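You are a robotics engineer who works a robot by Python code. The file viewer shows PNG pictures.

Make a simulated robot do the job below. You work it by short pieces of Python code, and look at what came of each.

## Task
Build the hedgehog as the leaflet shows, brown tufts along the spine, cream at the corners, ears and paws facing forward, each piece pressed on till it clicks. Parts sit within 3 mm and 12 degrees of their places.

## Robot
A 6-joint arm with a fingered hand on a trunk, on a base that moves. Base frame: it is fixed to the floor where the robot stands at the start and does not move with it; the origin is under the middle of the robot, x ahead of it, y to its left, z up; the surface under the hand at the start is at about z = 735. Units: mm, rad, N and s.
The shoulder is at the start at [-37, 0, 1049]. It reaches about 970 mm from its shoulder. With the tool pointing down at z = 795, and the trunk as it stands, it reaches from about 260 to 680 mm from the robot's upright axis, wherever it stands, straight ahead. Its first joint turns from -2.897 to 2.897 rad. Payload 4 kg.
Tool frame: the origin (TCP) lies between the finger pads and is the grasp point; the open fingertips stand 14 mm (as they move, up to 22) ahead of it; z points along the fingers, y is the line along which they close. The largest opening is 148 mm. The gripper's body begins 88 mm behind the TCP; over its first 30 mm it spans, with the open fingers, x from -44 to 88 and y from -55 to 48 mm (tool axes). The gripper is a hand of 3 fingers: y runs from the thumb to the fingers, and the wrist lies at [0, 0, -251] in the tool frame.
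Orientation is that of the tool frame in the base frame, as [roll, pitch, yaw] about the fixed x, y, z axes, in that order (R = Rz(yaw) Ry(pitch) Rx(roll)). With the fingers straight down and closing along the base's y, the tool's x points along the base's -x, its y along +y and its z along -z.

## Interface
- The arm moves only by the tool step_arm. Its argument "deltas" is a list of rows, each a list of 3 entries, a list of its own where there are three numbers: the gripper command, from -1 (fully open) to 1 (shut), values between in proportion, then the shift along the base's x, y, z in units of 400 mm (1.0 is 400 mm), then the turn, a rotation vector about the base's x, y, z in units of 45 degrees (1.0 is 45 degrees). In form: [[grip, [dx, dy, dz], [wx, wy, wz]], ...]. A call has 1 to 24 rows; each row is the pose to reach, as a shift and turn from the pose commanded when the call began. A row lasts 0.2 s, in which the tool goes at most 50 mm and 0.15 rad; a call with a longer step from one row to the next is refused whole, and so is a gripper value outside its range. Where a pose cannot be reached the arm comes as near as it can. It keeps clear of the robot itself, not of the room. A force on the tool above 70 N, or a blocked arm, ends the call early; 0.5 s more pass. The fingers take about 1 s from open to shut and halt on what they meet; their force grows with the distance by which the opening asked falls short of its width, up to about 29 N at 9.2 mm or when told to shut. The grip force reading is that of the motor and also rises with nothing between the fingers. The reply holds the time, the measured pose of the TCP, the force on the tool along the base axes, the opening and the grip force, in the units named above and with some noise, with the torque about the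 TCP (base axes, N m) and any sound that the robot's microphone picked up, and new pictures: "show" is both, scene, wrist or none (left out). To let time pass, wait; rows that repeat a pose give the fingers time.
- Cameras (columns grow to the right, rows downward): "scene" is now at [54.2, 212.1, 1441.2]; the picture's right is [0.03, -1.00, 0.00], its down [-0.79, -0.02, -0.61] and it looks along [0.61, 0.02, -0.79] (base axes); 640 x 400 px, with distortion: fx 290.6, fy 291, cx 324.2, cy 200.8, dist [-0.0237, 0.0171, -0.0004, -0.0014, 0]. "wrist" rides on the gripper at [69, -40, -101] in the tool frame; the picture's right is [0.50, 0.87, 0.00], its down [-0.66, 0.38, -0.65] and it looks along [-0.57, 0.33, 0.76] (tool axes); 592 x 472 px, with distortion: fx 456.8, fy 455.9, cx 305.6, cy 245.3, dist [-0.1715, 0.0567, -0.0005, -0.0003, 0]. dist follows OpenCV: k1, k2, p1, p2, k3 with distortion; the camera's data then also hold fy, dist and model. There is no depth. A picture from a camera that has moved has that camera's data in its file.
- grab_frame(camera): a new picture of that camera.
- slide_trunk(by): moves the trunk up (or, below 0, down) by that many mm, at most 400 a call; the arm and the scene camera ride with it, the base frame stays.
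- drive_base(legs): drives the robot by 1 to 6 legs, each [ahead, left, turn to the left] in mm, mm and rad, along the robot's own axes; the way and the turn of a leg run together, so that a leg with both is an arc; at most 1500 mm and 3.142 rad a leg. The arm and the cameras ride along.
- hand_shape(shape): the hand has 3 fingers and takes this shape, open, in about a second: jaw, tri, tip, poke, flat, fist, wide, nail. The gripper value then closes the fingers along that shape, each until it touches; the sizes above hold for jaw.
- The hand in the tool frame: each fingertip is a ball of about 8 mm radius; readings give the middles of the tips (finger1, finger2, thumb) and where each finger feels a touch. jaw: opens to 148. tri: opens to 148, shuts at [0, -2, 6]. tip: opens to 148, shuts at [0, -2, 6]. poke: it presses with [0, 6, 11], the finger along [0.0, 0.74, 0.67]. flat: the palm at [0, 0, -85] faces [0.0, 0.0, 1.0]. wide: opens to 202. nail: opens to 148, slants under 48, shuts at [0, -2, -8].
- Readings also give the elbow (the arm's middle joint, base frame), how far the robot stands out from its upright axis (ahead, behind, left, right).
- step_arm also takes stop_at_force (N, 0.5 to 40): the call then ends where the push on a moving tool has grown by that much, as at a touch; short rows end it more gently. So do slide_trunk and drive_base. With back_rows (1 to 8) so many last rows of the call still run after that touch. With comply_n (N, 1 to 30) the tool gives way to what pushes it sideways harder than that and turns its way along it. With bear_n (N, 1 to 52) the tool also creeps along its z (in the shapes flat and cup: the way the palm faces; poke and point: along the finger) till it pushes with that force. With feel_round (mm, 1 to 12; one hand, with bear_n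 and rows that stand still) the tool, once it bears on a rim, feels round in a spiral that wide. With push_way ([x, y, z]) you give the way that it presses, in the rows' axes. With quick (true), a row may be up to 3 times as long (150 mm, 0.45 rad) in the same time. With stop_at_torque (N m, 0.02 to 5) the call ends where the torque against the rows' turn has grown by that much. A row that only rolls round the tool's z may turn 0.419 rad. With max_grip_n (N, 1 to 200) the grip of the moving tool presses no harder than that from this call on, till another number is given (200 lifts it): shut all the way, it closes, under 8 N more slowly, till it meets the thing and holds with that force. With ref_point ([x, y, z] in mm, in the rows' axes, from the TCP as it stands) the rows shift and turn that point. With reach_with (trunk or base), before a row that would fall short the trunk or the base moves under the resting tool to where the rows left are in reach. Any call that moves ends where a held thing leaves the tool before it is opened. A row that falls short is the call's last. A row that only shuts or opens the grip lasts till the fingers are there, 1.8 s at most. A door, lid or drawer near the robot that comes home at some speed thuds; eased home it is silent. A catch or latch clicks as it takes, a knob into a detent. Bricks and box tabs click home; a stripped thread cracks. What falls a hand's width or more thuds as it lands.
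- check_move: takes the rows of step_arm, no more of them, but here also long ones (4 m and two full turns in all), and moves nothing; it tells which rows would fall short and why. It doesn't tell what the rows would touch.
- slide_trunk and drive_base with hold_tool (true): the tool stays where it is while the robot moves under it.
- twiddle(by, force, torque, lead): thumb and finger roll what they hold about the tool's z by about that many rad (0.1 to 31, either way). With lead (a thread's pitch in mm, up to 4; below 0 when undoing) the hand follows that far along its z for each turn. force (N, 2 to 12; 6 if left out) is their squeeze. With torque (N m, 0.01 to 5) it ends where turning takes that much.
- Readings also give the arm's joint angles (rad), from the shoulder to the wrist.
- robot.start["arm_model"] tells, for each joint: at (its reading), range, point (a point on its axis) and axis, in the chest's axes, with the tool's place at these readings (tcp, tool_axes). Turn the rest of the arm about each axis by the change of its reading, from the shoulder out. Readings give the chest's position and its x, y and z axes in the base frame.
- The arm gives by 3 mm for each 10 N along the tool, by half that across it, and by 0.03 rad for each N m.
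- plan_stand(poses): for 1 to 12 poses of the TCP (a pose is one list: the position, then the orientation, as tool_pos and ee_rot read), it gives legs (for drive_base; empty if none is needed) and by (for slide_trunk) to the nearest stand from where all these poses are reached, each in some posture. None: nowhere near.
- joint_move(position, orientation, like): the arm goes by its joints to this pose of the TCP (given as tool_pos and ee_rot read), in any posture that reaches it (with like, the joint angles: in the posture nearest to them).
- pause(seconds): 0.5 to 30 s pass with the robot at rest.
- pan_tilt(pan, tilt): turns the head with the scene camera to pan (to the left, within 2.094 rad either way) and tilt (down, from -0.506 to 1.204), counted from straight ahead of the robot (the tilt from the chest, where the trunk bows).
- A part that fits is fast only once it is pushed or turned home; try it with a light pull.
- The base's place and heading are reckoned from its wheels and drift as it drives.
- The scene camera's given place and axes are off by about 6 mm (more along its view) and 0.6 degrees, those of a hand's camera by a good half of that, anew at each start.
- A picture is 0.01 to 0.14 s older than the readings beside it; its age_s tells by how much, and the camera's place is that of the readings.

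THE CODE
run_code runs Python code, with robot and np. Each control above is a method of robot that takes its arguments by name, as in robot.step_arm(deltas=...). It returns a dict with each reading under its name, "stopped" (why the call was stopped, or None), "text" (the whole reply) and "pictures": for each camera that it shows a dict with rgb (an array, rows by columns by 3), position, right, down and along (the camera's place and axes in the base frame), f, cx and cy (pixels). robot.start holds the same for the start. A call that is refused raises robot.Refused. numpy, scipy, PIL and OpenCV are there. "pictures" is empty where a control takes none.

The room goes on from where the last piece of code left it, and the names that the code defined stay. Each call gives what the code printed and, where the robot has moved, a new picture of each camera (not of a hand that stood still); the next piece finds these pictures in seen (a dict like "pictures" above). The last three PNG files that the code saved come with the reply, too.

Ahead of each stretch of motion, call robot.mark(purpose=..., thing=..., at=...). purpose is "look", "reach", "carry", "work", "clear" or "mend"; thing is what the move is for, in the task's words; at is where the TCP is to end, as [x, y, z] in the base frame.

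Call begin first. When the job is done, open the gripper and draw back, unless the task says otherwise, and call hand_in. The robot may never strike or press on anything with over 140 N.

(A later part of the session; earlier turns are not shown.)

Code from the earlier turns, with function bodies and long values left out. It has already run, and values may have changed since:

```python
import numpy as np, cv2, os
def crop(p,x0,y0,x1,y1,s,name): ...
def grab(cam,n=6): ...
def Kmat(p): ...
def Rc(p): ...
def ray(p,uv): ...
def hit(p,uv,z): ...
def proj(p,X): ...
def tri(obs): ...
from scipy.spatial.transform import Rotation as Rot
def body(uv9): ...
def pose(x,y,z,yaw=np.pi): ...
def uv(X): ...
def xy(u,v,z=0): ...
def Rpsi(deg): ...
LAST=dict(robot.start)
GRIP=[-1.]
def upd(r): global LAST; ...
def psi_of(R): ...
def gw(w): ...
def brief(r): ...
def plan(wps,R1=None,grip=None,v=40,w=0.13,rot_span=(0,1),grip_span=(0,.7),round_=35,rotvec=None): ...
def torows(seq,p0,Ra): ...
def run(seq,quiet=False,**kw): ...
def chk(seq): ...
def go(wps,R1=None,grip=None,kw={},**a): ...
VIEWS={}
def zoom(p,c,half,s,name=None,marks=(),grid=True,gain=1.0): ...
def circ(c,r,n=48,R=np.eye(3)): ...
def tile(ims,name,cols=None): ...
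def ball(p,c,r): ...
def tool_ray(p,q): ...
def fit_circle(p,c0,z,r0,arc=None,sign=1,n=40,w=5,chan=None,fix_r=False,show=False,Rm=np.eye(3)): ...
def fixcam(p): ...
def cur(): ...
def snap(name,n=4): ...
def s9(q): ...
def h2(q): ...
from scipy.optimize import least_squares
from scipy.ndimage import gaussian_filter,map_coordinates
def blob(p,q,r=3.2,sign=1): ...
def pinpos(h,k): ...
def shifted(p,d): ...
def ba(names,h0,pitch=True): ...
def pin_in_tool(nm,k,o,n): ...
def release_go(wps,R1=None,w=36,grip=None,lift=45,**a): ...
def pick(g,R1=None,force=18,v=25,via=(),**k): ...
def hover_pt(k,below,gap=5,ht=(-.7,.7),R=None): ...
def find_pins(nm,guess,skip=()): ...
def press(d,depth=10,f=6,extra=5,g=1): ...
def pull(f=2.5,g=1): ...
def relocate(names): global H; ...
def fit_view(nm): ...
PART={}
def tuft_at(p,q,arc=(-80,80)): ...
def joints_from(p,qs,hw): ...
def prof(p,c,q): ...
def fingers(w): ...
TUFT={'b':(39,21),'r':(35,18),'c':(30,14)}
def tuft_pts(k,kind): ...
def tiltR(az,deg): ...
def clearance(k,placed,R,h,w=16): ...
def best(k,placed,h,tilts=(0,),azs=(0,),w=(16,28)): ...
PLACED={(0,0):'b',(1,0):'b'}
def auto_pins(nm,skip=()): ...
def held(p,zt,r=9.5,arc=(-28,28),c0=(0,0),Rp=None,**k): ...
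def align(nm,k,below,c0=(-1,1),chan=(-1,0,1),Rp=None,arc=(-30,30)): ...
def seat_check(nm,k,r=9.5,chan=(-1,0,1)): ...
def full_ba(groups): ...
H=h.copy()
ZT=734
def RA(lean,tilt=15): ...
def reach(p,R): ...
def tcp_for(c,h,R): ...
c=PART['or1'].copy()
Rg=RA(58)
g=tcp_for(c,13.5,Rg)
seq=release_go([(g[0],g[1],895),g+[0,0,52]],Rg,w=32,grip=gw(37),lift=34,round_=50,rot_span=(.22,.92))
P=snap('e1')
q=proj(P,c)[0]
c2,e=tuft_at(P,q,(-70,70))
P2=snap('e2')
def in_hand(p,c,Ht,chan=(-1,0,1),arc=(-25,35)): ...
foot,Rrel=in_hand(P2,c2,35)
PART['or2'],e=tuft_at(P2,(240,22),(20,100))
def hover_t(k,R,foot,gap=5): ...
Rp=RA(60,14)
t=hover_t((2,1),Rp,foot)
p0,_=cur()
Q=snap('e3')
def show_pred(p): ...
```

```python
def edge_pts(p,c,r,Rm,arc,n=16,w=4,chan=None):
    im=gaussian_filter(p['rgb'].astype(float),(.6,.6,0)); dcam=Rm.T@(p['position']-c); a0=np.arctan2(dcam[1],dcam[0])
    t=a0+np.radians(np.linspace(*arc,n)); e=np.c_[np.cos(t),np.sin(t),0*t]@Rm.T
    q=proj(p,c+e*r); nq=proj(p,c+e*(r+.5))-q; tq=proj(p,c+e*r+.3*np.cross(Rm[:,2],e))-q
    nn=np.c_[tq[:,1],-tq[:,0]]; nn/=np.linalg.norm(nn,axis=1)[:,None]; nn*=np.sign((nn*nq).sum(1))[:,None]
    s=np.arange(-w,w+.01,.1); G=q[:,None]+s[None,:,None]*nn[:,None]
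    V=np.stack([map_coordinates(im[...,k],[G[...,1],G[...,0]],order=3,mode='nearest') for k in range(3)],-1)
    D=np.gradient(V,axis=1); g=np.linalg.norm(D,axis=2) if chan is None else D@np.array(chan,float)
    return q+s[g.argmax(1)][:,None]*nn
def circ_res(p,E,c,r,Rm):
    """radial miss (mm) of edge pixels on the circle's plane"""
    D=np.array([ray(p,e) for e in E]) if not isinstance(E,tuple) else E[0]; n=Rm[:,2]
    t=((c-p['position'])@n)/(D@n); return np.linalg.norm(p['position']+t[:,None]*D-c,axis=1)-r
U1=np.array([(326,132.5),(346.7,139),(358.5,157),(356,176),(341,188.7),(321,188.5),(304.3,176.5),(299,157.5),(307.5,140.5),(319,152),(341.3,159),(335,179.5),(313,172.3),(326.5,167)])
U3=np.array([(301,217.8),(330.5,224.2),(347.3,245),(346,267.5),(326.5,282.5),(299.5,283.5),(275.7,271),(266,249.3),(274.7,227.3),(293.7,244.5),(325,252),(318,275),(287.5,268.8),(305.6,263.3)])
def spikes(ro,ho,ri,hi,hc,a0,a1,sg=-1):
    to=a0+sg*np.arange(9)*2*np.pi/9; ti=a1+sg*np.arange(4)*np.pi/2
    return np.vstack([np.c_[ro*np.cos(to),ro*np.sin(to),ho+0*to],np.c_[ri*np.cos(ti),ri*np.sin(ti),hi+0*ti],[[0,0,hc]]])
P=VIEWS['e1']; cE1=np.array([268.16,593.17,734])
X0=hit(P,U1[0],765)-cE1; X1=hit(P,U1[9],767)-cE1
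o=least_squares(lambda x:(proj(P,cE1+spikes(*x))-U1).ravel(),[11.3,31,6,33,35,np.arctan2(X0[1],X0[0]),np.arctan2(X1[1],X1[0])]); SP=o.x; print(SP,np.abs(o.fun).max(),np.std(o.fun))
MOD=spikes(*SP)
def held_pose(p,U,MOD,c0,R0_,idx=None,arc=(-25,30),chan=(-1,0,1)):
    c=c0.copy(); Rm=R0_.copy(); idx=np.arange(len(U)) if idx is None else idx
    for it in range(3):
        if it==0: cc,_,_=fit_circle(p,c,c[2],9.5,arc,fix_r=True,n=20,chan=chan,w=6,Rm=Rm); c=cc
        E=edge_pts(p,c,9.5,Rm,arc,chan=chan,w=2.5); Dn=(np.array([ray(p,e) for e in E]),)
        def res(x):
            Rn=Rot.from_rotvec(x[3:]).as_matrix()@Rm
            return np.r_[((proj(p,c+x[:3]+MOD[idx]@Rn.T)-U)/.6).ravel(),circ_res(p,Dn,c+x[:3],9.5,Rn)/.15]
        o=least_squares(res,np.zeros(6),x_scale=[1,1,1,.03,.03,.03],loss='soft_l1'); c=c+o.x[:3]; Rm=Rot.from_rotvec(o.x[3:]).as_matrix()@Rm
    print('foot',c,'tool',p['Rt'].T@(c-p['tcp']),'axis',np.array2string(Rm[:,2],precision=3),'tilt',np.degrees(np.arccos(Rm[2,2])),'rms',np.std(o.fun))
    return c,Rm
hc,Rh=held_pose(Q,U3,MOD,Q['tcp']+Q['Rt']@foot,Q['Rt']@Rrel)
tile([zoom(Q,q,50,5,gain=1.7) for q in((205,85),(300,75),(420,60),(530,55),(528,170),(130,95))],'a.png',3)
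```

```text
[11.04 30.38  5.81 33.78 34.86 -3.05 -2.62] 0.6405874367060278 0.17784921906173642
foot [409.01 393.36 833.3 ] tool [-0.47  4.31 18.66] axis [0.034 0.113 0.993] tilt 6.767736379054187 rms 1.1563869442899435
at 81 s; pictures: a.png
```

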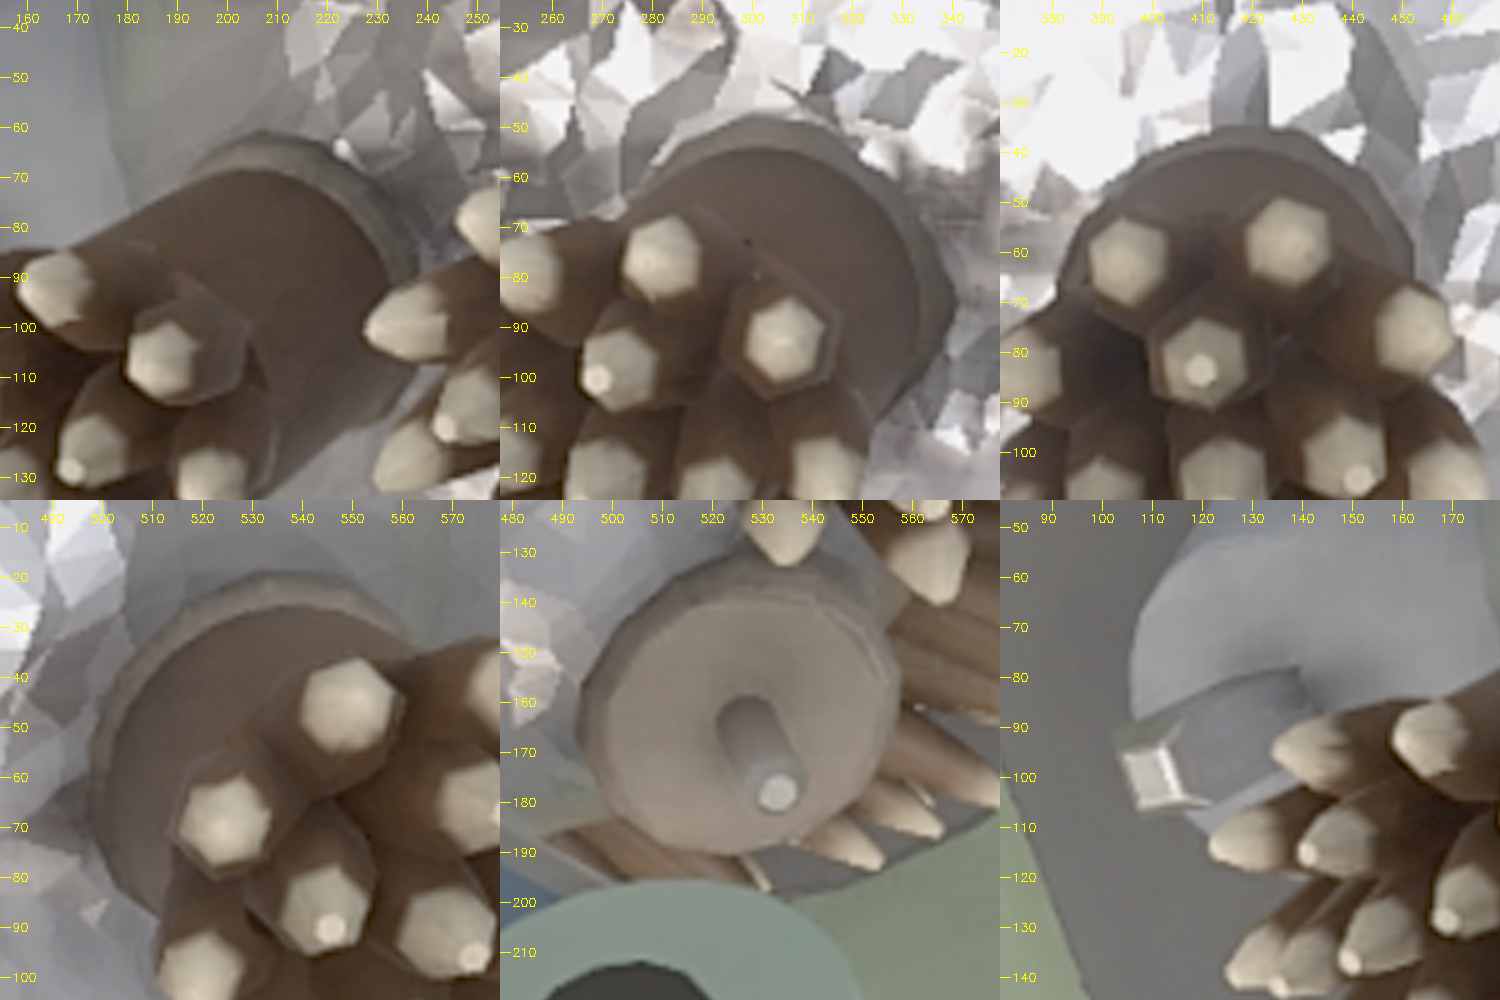

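```python
def fit_view2(nm,pts,feet,d0=None,show='b.png',extra=()):
    """pts: list of (3D point, pixel); feet: list of (k,arc) of seated tufts"""
    p=VIEWS[nm]; d=np.zeros(6) if d0 is None else np.array(d0,float); Pk=[a for a,b in pts]; U=np.array([b for a,b in pts]); I=np.eye(3)
    for it in range(4):
        q=shifted(p,d); Es=[]
        if it>0 or not len(pts):
            for k,arc in feet:
                c=pinpos(H,k)-[0,0,10]; Es.append((c,9.5,edge_pts(q,c,9.5,I,arc,n=10,w=2.5,chan=(1,1,1))))
            for c,r_,arc,ch in extra: Es.append((c,r_,edge_pts(q,c,r_,I,arc,n=10,w=2.5,chan=ch)))
        Ns=[np.array([Rc(q).T@ray(q,e) for e in E]) for c,r_,E in Es]
        def res(x):
            qq=shifted(p,x); Rq=Rc(qq); out=[x[:2]/3,x[2:3]/1.5,x[3:5]/.004,x[5:]/.006]
            if len(pts): out.append(((proj(qq,Pk)-U)/.4).ravel())
            for (c,r_,E),N in zip(Es,Ns): out.append(circ_res(qq,(N@Rq.T,),c,r_,I)/.25)
            return np.concatenate(out)
        o=least_squares(res,d,x_scale=[1,1,1,.01,.01,.01],loss='soft_l1'); d=o.x
    q=shifted(p,d); print('view off',d[:3],np.degrees(d[3:]),'pt res',(proj(q,Pk)-U).round(1).tolist() if len(pts) else '', 'rms',np.std(o.fun).round(2))
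    if show: zoom(p,(306,170),240,3,show,gain=1.5,marks=[np.vstack([proj(q,circ(pinpos(H,(i,j))-[0,0,10],9.5,36)) for i in range(4) for j in(-1,0,1)]+[proj(q,circ(a,.8,10)) for a in Pk])])
    f=lambda X: p['position']+Rc(p)@(Rc(q).T@(np.array(X)-q['position'])); f.q=q; f.d=d
    return f
def top(k): return pinpos(H,k)+[0,0,TUFT[PLACED[k]][0]-10]
f=fit_view2('e3',[(pinpos(H,(0,1)),(533.2,178)),(top((3,0)),(150,137)),(top((2,0)),(265.5,126)),(top((1,0)),(413,111)),(top((0,0)),(545.5,90.2))],[((3,0),(-50,30)),((2,0),(-60,60)),((1,0),(-40,40)),((0,0),(-50,50))])
X=f(pinpos(H,(2,1))); print(X,X-hc)
```

```text
view off [-0.72  2.95 -0.49] [-0.16  0.17 -0.26] pt res [[-0.3, -0.8], [-0.3, -0.2], [-0.2, -0.2], [0.2, 0.0], [27.4, 4.8]] rms 9.26
[410.62 392.29 830.13] [ 1.62 -1.07 -3.17]
at 81 s; pictures: b.png
```

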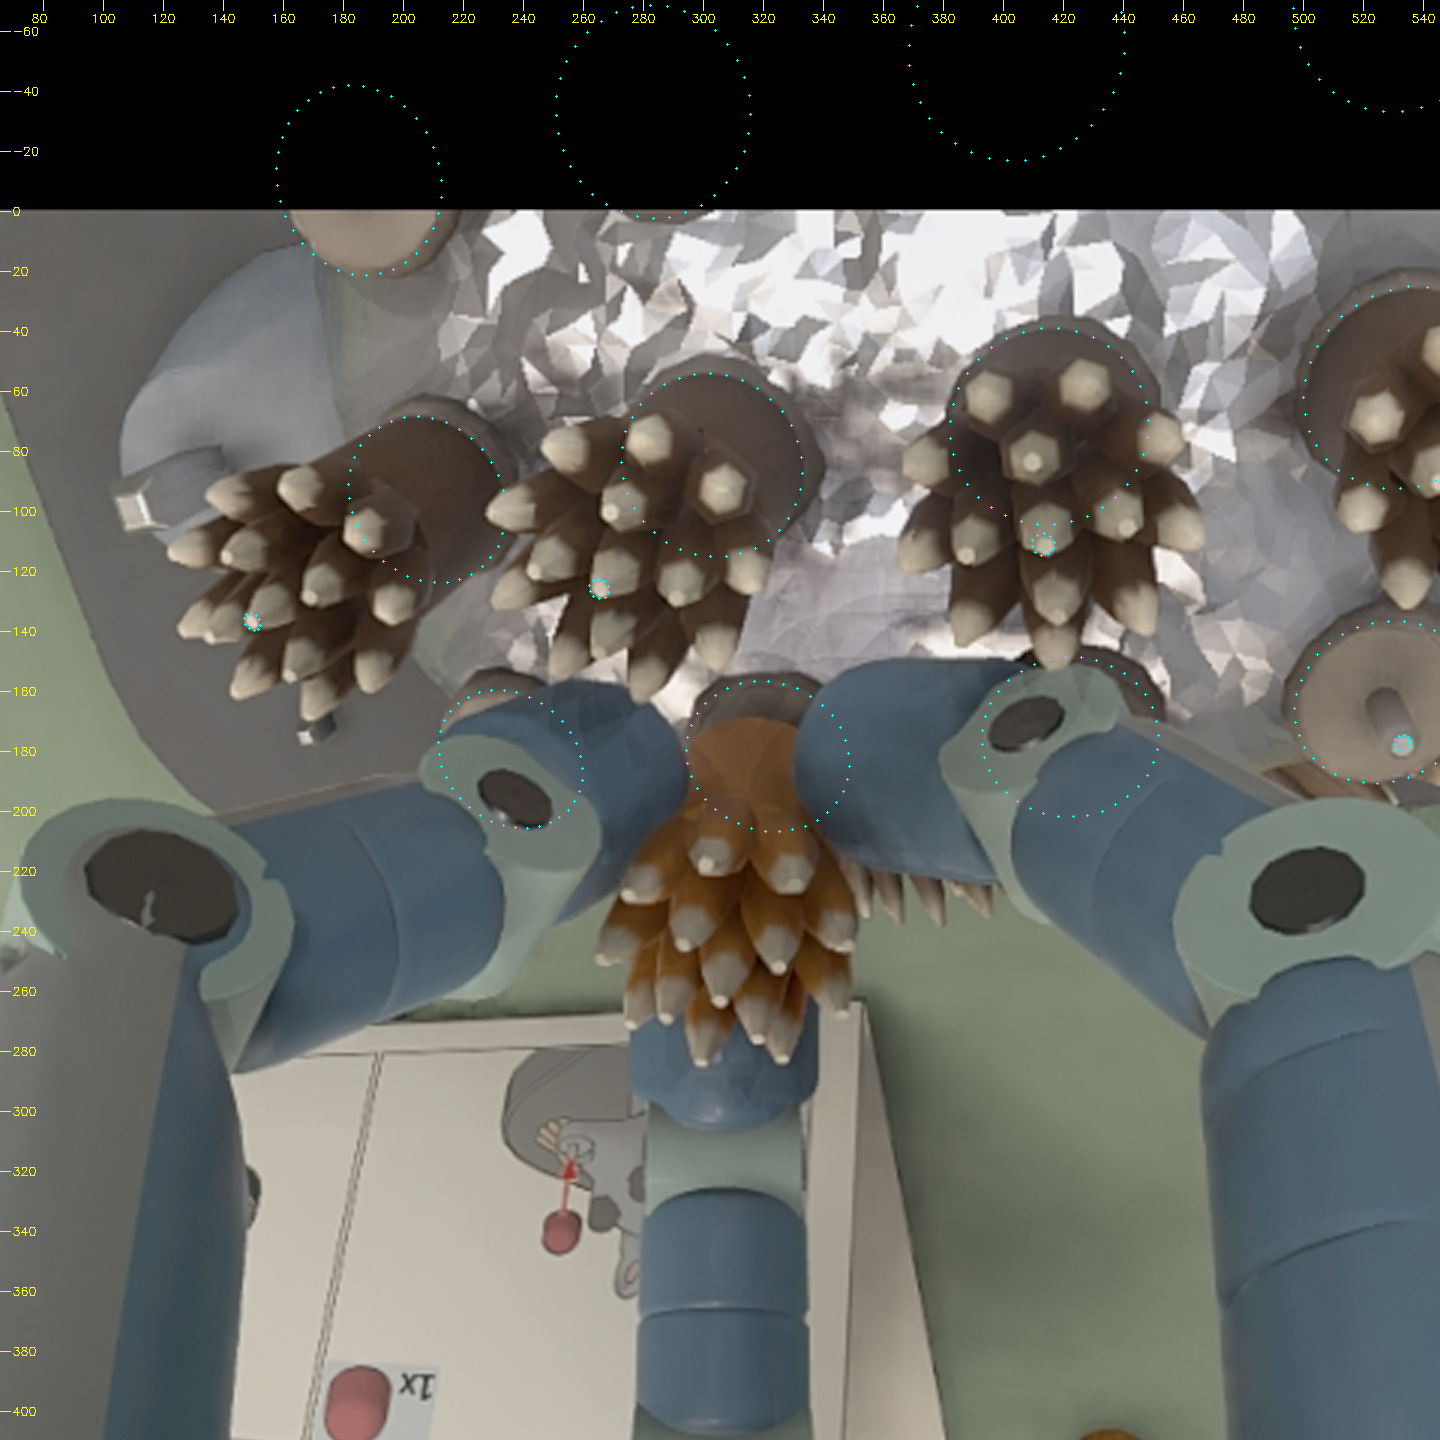

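```python
def press2(hc,X,rv=(0,0,0),depth=10,f=8,extra=6,g=1):
    p0,Ra=cur(); d=X-hc; gap=-d[2]; rv=np.array(rv,float)
    zs=[gap*.05,gap*.2,gap*.5]+list(np.arange(gap*.5+2.8,gap+depth+extra-1,2.8))+[gap+depth+extra]; seq=[]
    for i,z in enumerate(zs):
        a=min(1,(.55,.95,1)[min(i,2)]); Rr=Rot.from_rotvec(rv*a).as_matrix()
        seq.append((g,hc+np.array([d[0]*a,d[1]*a,-z])+Rr@(p0-hc),Rr@Ra))
    r=upd(robot.step_arm(deltas=torows(seq,p0,Ra),stop_at_force=f)); brief(r)
    p1,R1=cur(); ft=p1+R1@(Ra.T@(hc-p0)); print('foot minus pin top',ft-X); return r
def upright(Rh,frac=1):
    a=np.cross(Rh[:,2],[0,0,1]); s=np.linalg.norm(a); return a/s*np.arcsin(s)*frac
robot.mark(purpose='work',thing='rust tuft',at=list(X+[0,0,8]))
r=press2(hc,X,upright(Rh,.67))
if 'snap' in r['text']: pull(); PLACED[(2,1)]='r'
Q2=snap('e4'); zoom(Q2,(308,200),100,6,'a.png',gain=1.6)
```

```text
83.7 | [409.3, 392.7, 839.8] | wrist_for [-3.0, -1.5, 4.0] | moment [0.03, -0.02, 0.03] | gripper_w 13.3 | finger_fo 18.2 | fingertip [[15.3, 8.1, 5.9], [-11.8, 7.5, 5.6], [0.3, -12.4, 6.4]] | joint ang [-0.23, 0.372, 0.0, 1.984, -0.176, 0.768, -0.45] | psi -30.2 z [-0.097 -0.138 -0.986]
   >> stopped in row 9: the force on the tool changed by as much as was asked; the commanded pose now lies on the row's line, as far along as the tool got ['touch: [[10.5, 5.8, 6.9], [-6.9, 6.1, 5.3], [1.3, -7.9, 5.7]]', "joints allow a turn about the tool's z of: [3.316, -2.443]", 'heard: snap', 'stops so far: 1', "stopped in row 9: the force on the tool changed by as much as was asked; the commanded pose now lies on the row's line, as far along as the tool got"]
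foot minus pin top [-0.61  1.29 -9.45]
pull: stopped in row 3: the force on the tool changed by as much a rose 0.3 [-2.6, -1.3, -0.6] []
at 85 s; pictures: scene, wrist, a.png
```

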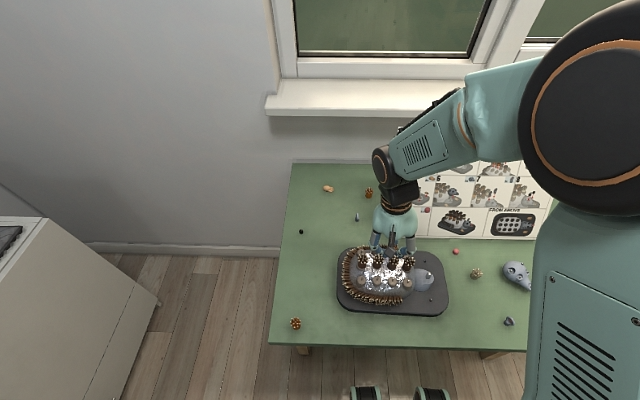

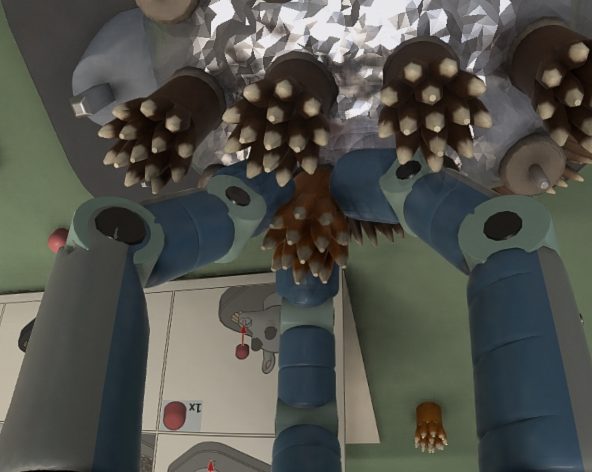

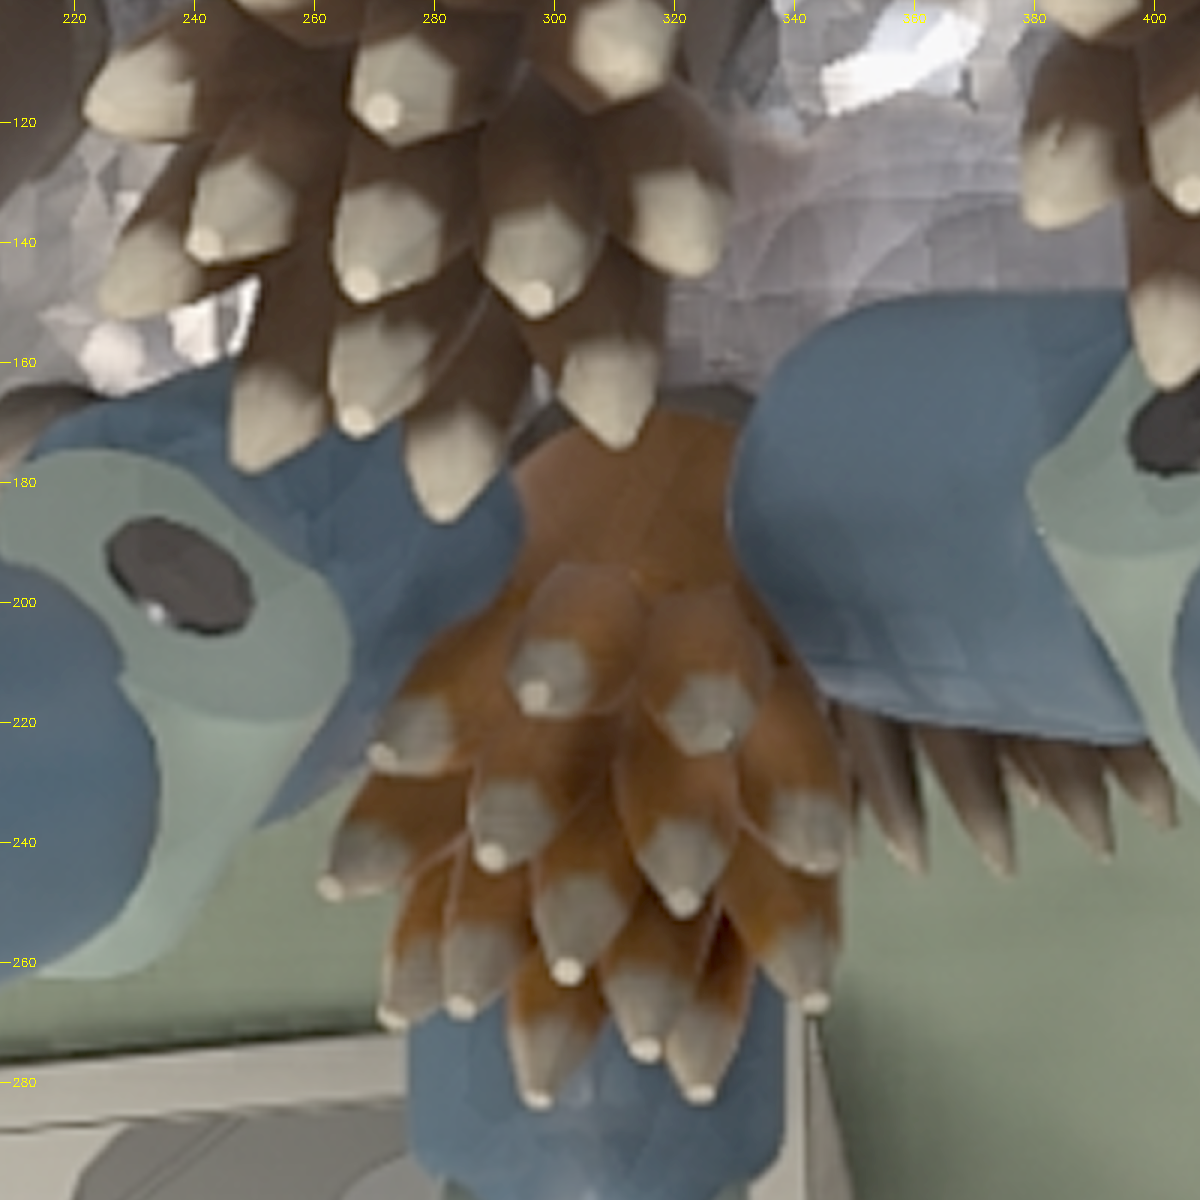

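```python
def room_clear(seq,verbose=False):
    sh=np.array(LAST['chest position'])+np.array(LAST['chest axes'][0])*30
    worst={}
    for g,p,R in seq:
        w=(1-g)*74; Pf,Rr=fingers(min(max(w,14),90)); parts={'fingers':(p+Pf@R.T,Rr),'hand':(p+np.outer(np.linspace(-100,-251,8),R[:,2]),np.full(8,52.)),'cam':((p+R@[69,-40,-105])[None],np.array([28.]))}
        wr=p-251*R[:,2]; dv=wr-sh; L=np.linalg.norm(dv); a=(376**2-348**2+L*L)/(2*L); hgt=np.sqrt(max(376**2-a*a,0)); e=dv/L; n=np.array([0,0,1.])-e*e[2]; n/=np.linalg.norm(n); el=sh+e*a+n*hgt
        parts['fore']=(wr+np.outer(np.linspace(0,1,12),el-wr),np.linspace(50,70,12))
        for nm,(Pp,rad) in parts.items():
            U=np.array([uv(x) for x in Pp]); s=np.clip(((U[:,0]-280)*145+(U[:,2]-735)*270)/(145**2+270**2),0,1)
            dl=np.sqrt((U[:,0]-280-145*s)**2+(U[:,2]-735-270*s)**2+(U[:,1]-np.clip(U[:,1],-271,151))**2)-rad
            ds=np.sqrt(np.clip(533-U[:,0],0,None)**2+(U[:,2]-np.clip(U[:,2],930,970))**2)-rad
            for kk,v in((nm+'-leaf',dl.min()),(nm+'-sill',ds.min())): worst[kk]=min(worst.get(kk,999),v)
    print({k:int(v) for k,v in worst.items() if v<80}); return min(worst.values())
c,e=tuft_at(Q,(436,418),(-60,60)); print(c,e,uv(c),PART['or3'])
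c=PART['or3'].copy(); c[2]=ZT; Rg=RA(85,16); g=tcp_for(c,13.5,Rg)
GRIP[0]=1
seq=release_go([xy(270,235,900),xy(421,215,860),g+[0,0,52]],Rg,w=28,grip=gw(36),lift=34,round_=50,rot_span=(.2,.6)); GRIP[0]=1
room_clear(seq); room_clear([(gw(36),g+[0,0,z],Rg) for z in(0,20,52,100,150)])
```

```text
[638.28 472.51 734.  ] 0.10380907554555951 [425.47 190.89 734.  ] [633.39 473.87 735.  ]
{'fingers-leaf': 18, 'fingers-sill': 55, 'hand-leaf': 36, 'hand-sill': 44, 'cam-leaf': 31, 'fore-leaf': 63, 'fore-sill': 68}
{'fingers-leaf': 0, 'fingers-sill': 47, 'hand-leaf': 18, 'hand-sill': 40, 'cam-leaf': 27, 'fore-leaf': 49, 'fore-sill': 43}
at 85 s; pictures: scene, wrist
```

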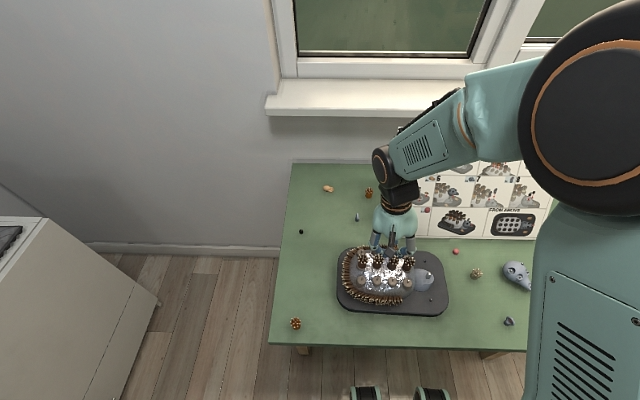

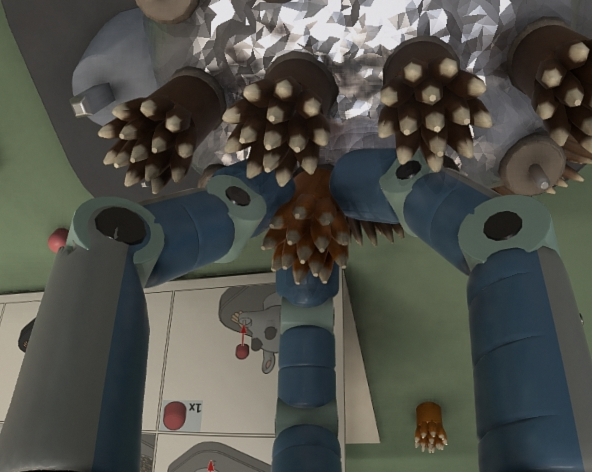

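```python
c=np.array([635,473.5,ZT]); g=tcp_for(c,13.5,Rg)
seq=release_go([xy(262,255,902),xy(421,232,845),g+[0,0,47]],Rg,w=28,grip=gw(36),lift=34,round_=50,rot_span=(.2,.6))
if room_clear(seq)>22:
    robot.mark(purpose='reach',thing='rust tuft',at=list(g))
    r=run(seq)
    P=snap('f1')
    q=proj(P,c)[0]; c2,e=tuft_at(P,q,(-70,70)); c2,e=tuft_at(P,proj(P,c2)[0],(-70,70)); print(c,c2,e)
    zoom(P,q+[0,20],60,7,'a.png',gain=1.3,marks=[proj(P,circ(c2,9.5)),proj(P,circ(c2+[0,0,35],.5,8))])
```

```text
{'fingers-leaf': 36, 'fingers-sill': 57, 'hand-leaf': 37, 'hand-sill': 42, 'cam-leaf': 29, 'fore-leaf': 60, 'fore-sill': 64}
88.4 | [636.0, 476.4, 801.5] | wrist_for [-0.4, -0.6, 0.3] | moment [0.0, 0.03, 0.01] | gripper_w 34.5 | finger_fo 0.1 | fingertip [[22.1, 13.4, 6.5], [-22.7, 13.3, 6.2], [0.0, -26.0, 5.9]] | joint ang [-0.248, 1.028, 0.0, 0.791, -0.288, 1.312, -0.909] | psi -5.0 z [-0.024 -0.275 -0.961]
   >> None ["joints allow a turn about the tool's z of: [3.84, -2.094]", 'stops so far: 1']
[635.  473.5 734. ] [637.63 474.13 734.  ] 0.09859899251051611
at 88 s; pictures: scene, wrist, a.png
```

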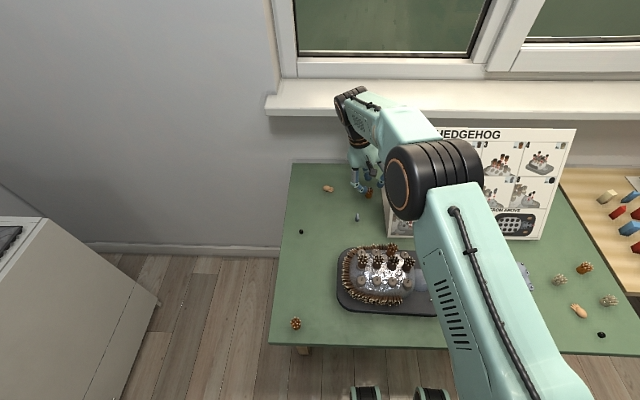

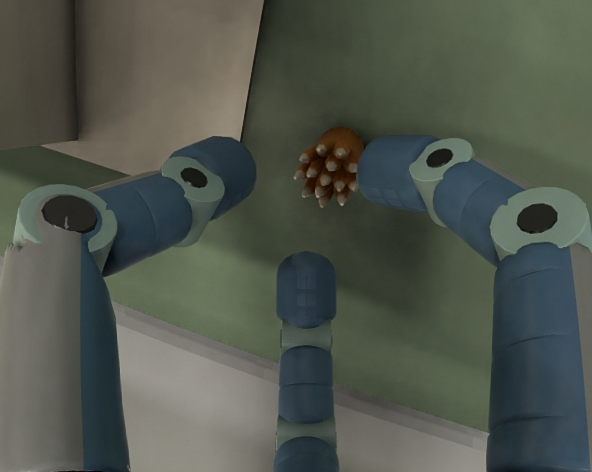

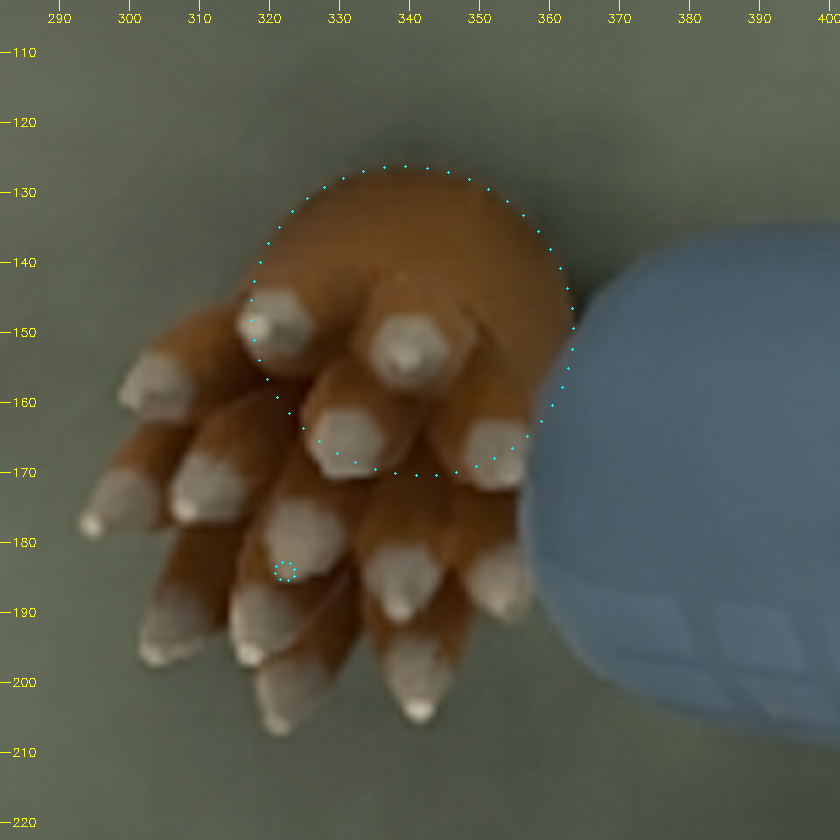

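```python
r=pick(tcp_for(c2,13.3,Rg),Rg)
P2=snap('f2'); foot,Rrel=in_hand(P2,c2,35)
if r['gripper_width']>11.5 and len(r.get('touch',[]))==3 and 'leant' not in r['text']:
    Rp=RA(57,11); t=hover_t((1,1),Rp,foot,5.5); p0,_=cur()
    seq=plan([p0+[0,8,50],xy(410,240,850),xy(262,250,903),[t[0],t[1],903],t],Rp,None,v=42,round_=40,rot_span=(.35,.8))
    if room_clear(seq)>20:
        robot.mark(purpose='carry',thing='rust tuft',at=list(t-[0,0,15]))
        r=run(seq); Q=snap('f3'); show_pred(Q); zoom(Q,(308,220),75,7,'a.png',gain=1.7)
```

```text
90.5 | [638.2, 477.0, 751.6] | wrist_for [-0.5, 0.9, 0.1] | moment [0.0, 0.0, 0.0] | gripper_w 17.9 | finger_fo 16.0 | fingertip [[14.6, 9.3, 5.2], [-12.6, 6.5, 4.4], [0.1, -13.8, 5.1]] | joint ang [-0.244, 1.122, 0.0, 0.737, -0.291, 1.271, -0.901] | psi -5.0 z [-0.024 -0.275 -0.961]
   >> None ['mean force: [0.13, 0.64, 2.88]', 'touch: [[11.4, 6.3, 5.0], [-6.8, 4.3, 5.4], [0.8, -8.1, 3.8]]', "joints allow a turn about the tool's z of: [3.84, -2.094]", 'stops so far: 1']
foot [636.38 476.35 734.  ] was [637.63 474.13 734.  ] e 0.27 tip px [288.24 254.86] in tool [ 1.29  3.84 16.97]
{'fingers-leaf': 46, 'fingers-sill': 60, 'hand-leaf': 49, 'hand-sill': 36, 'cam-leaf': 29, 'fore-leaf': 50, 'fore-sill': 41}
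93.3 | [405.5, 427.5, 853.6] | wrist_for [0.2, 0.3, -0.3] | moment [0.0, -0.02, 0.0] | gripper_w 17.1 | finger_fo 17.9 | fingertip [[14.6, 9.3, 5.2], [-12.3, 7.2, 4.6], [0.7, -11.9, 5.1]] | joint ang [-0.314, 0.382, 0.0, 1.92, -0.182, 0.855, -0.319] | psi -33.0 z [-0.11  -0.162 -0.981]
   >> None ['touch: [[8.9, 7.0, 5.0], [-6.9, 4.7, 3.8], [1.2, -7.2, 3.9]]', "joints allow a turn about the tool's z of: [3.316, -2.618]", 'stops so far: 1']
at 93 s; pictures: scene, wrist, b.png, a.png
```

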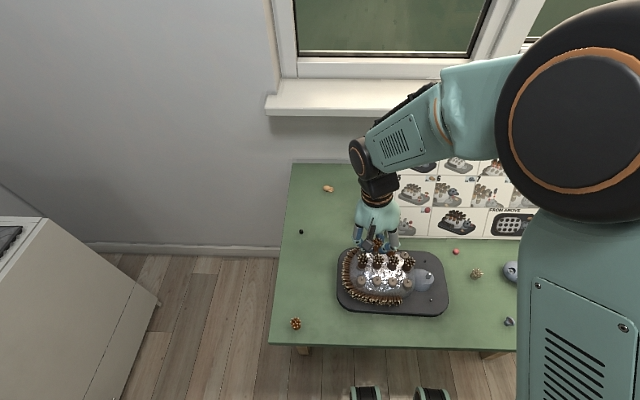

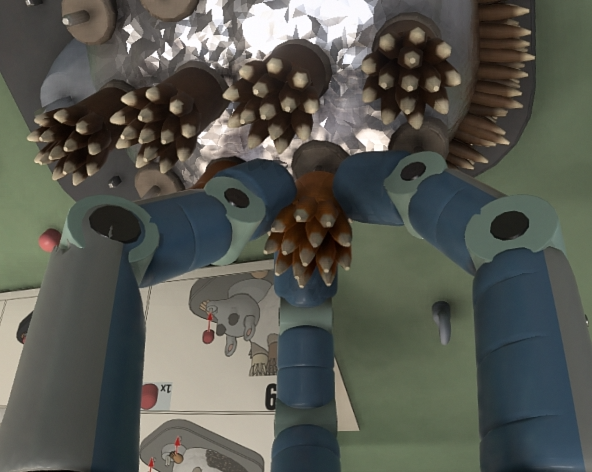

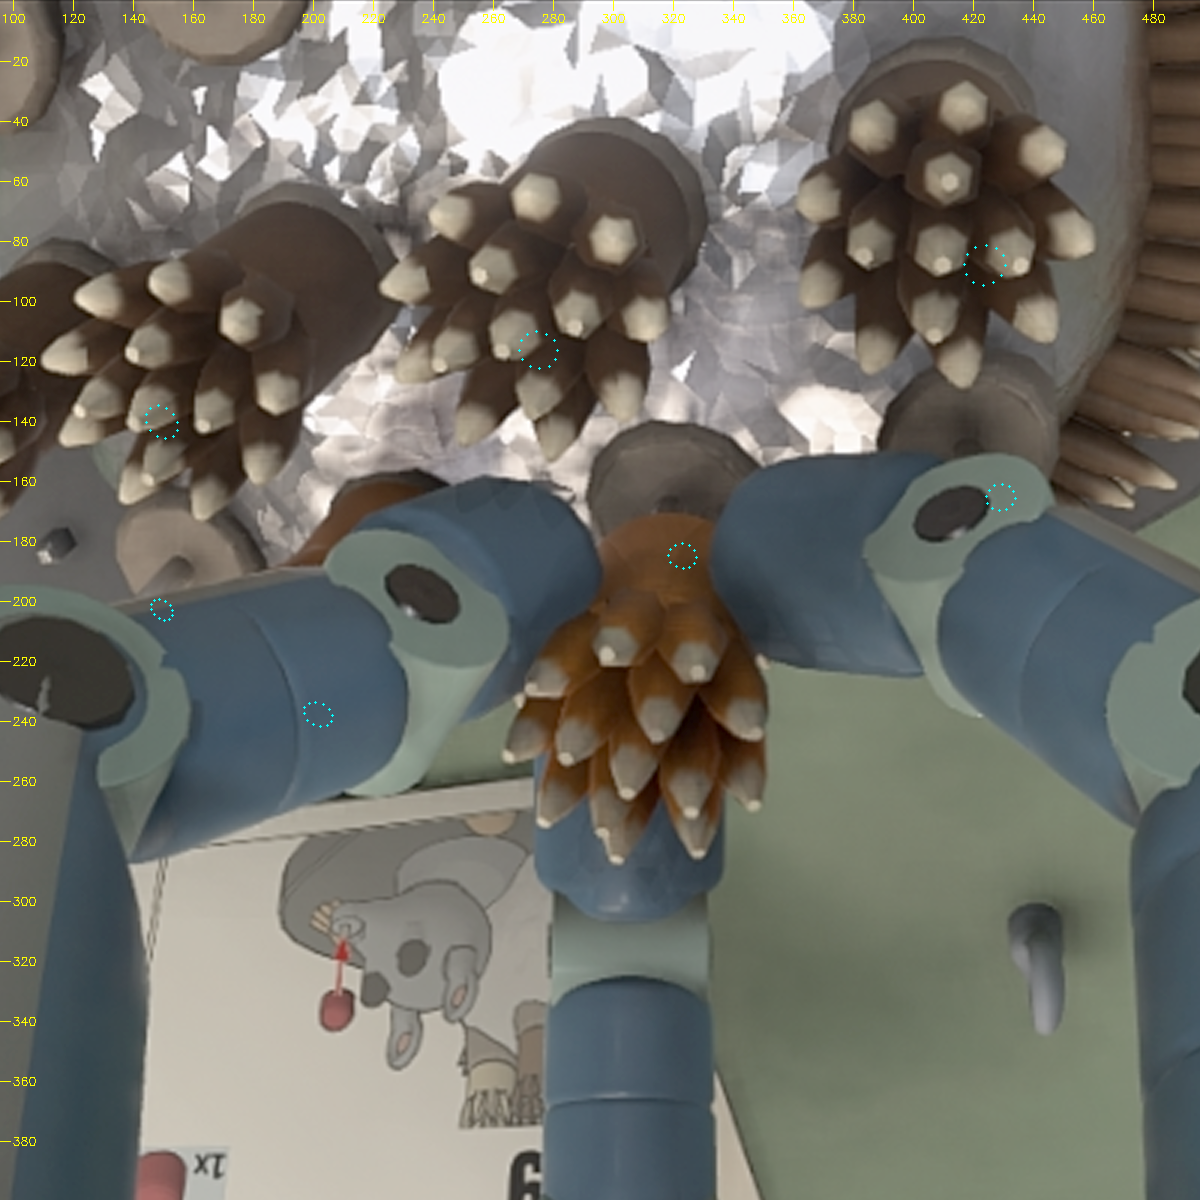

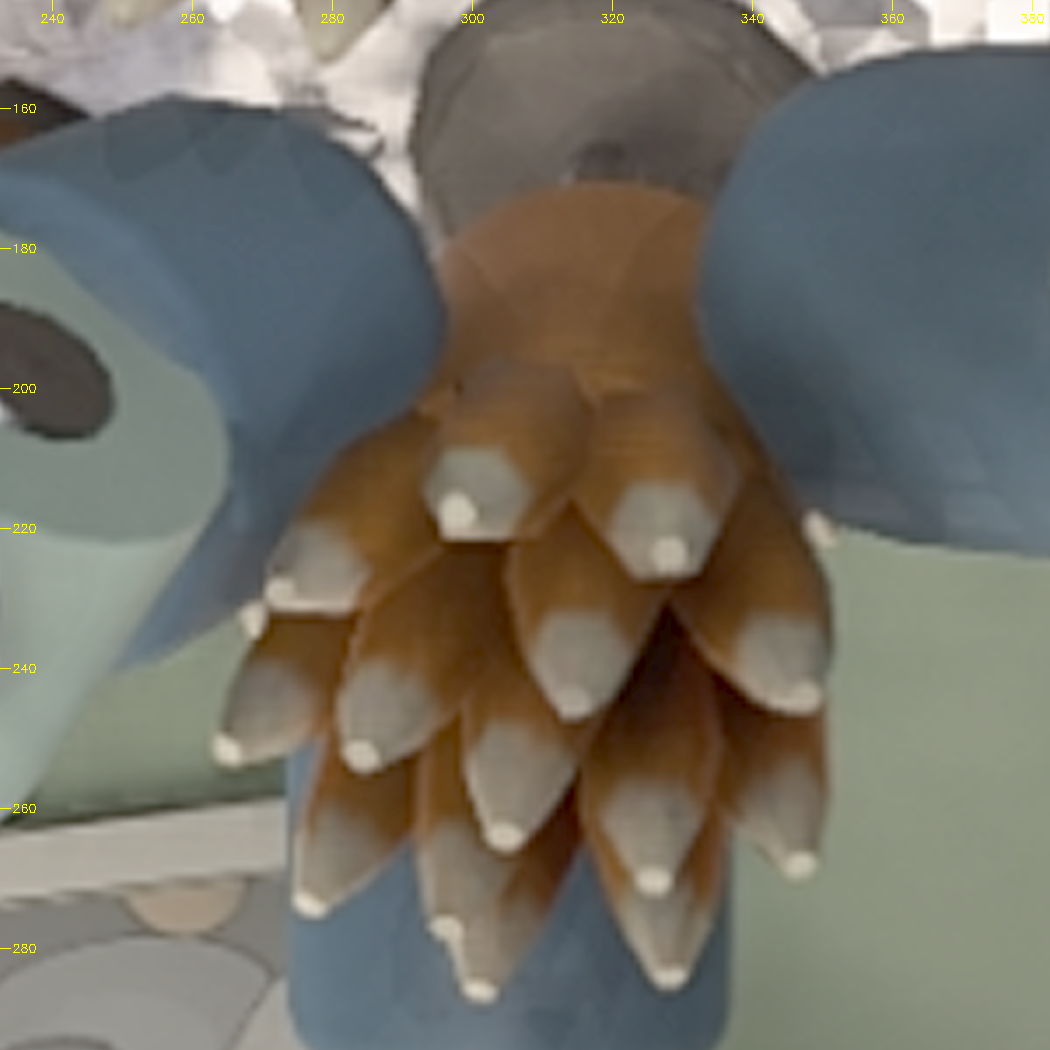

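```python
def held_pose2(p,Uo,Ui,Uc,Ht,c0,R0_,arc=(-25,30),chan=(-1,0,1),sp=None):
    """Uo/Ui: any subset of outer/inner spike tips"""
    c=c0.copy(); Rm=R0_.copy(); Uo=np.array(Uo,float); Ui=np.array(Ui,float).reshape(-1,2)
    ro,ho,ri,hi,hc_=sp if sp is not None else (SP[0],SP[1]+Ht-35,SP[2],SP[3]+Ht-35,SP[4]+Ht-35)
    c,_,_=fit_circle(p,c,c[2],9.5,arc,fix_r=True,n=20,chan=chan,w=7,Rm=Rm)
    # first turn the axis onto the centre tip
    o=least_squares(lambda x:proj(p,c+Rot.from_rotvec([x[0],x[1],0]).as_matrix()@Rm@[0,0,hc_])[0]-Uc,[0,0],x_scale=.03); Rm=Rot.from_rotvec([*o.x,0]).as_matrix()@Rm
    def ang(U,h):
        out=[]
        for u in U:
            d=ray(p,u); n=Rm[:,2]; t=((c+n*h-p['position'])@n)/(d@n); L=Rm.T@(p['position']+t*d-c); out.append(np.arctan2(L[1],L[0]))
        return np.array(out)
    def idx(a,n):
        if not len(a): return 0,a
        a0=np.angle(np.exp(1j*a*n).sum())/n; return a0,np.round((a-a0)/(2*np.pi/n))*2*np.pi/n
    a0,to=idx(ang(Uo,ho),9); a1,ti=idx(ang(Ui,hi),4); U=np.vstack([Uo,Ui,[Uc]])
    for it in range(3):
        E=edge_pts(p,c,9.5,Rm,arc,chan=chan,w=2.5); Dn=(np.array([ray(p,e) for e in E]),)
        def model(x): return np.vstack([np.c_[ro*np.cos(to+a0+x[6]),ro*np.sin(to+a0+x[6]),ho+0*to],np.c_[ri*np.cos(ti+a1+x[7]),ri*np.sin(ti+a1+x[7]),hi+0*ti],[[0,0,hc_]]])
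        def res(x):
            Rn=Rot.from_rotvec([x[3],x[4],0]).as_matrix()@Rm
            return np.r_[((proj(p,c+x[:3]+model(x)@Rn.T)-U)/.5).ravel(),circ_res(p,Dn,c+x[:3],9.5,Rn)/.2,x[5],x[7]*.01]
        o=least_squares(res,np.zeros(8),x_scale=[1,1,1,.03,.03,1,.03,.03],loss='soft_l1'); c=c+o.x[:3]; Rm=Rot.from_rotvec([o.x[3],o.x[4],0]).as_matrix()@Rm; a0+=o.x[6]; a1+=o.x[7]
    print('foot',c,'tool',p['Rt'].T@(c-p['tcp']),'axis',np.array2string(Rm[:,2],precision=3),'tilt %.1f'%np.degrees(np.arccos(Rm[2,2])),'rms %.2f'%np.std(o.fun))
    zoom(p,(308,220),75,6,'a.png',gain=1.7,marks=[proj(p,circ(c,9.5,R=Rm)),proj(p,c+model(np.zeros(8))@Rm.T)])
    return c,Rm
hc,Rh=held_pose2(Q,[(297.8,217.5),(328,223.7),(347.5,244.2),(347,268),(328.3,284.3),(301,286),(276.7,273.7),(265,251.5),(272.5,229)],[(314.3,245),(326,270.3),(296.5,277),(284,252.5)],(304.8,264),35,Q['tcp']+Q['Rt']@foot,Q['Rt']@Rrel)
f=fit_view2('f3',[(top((2,0)),(140.5,141)),(top((1,0)),(263,116)),(top((0,0)),(409.3,87.5)),(pinpos(H,(3,-1)),blob(Q,(65,21)))],[((2,0),(-50,30)),((1,0),(-60,60)),((0,0),(-40,40))])
X=f(pinpos(H,(1,1))); print(X,X-hc)
```

```text
foot [405.05 428.51 836.04] tool [ 0.44  4.9  16.63] axis [-0.008  0.029  1.   ] tilt 1.7 rms 0.67
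view off [-0.22  2.97  0.77] [ 0.02 -0.14 -0.2 ] pt res [[-0.1, -0.3], [-0.1, 0.3], [0.2, -0.2], [0.1, 0.0]] rms 0.85
[403.83 425.62 828.88] [-1.21 -2.89 -7.16]
at 93 s; pictures: a.png, b.png
```

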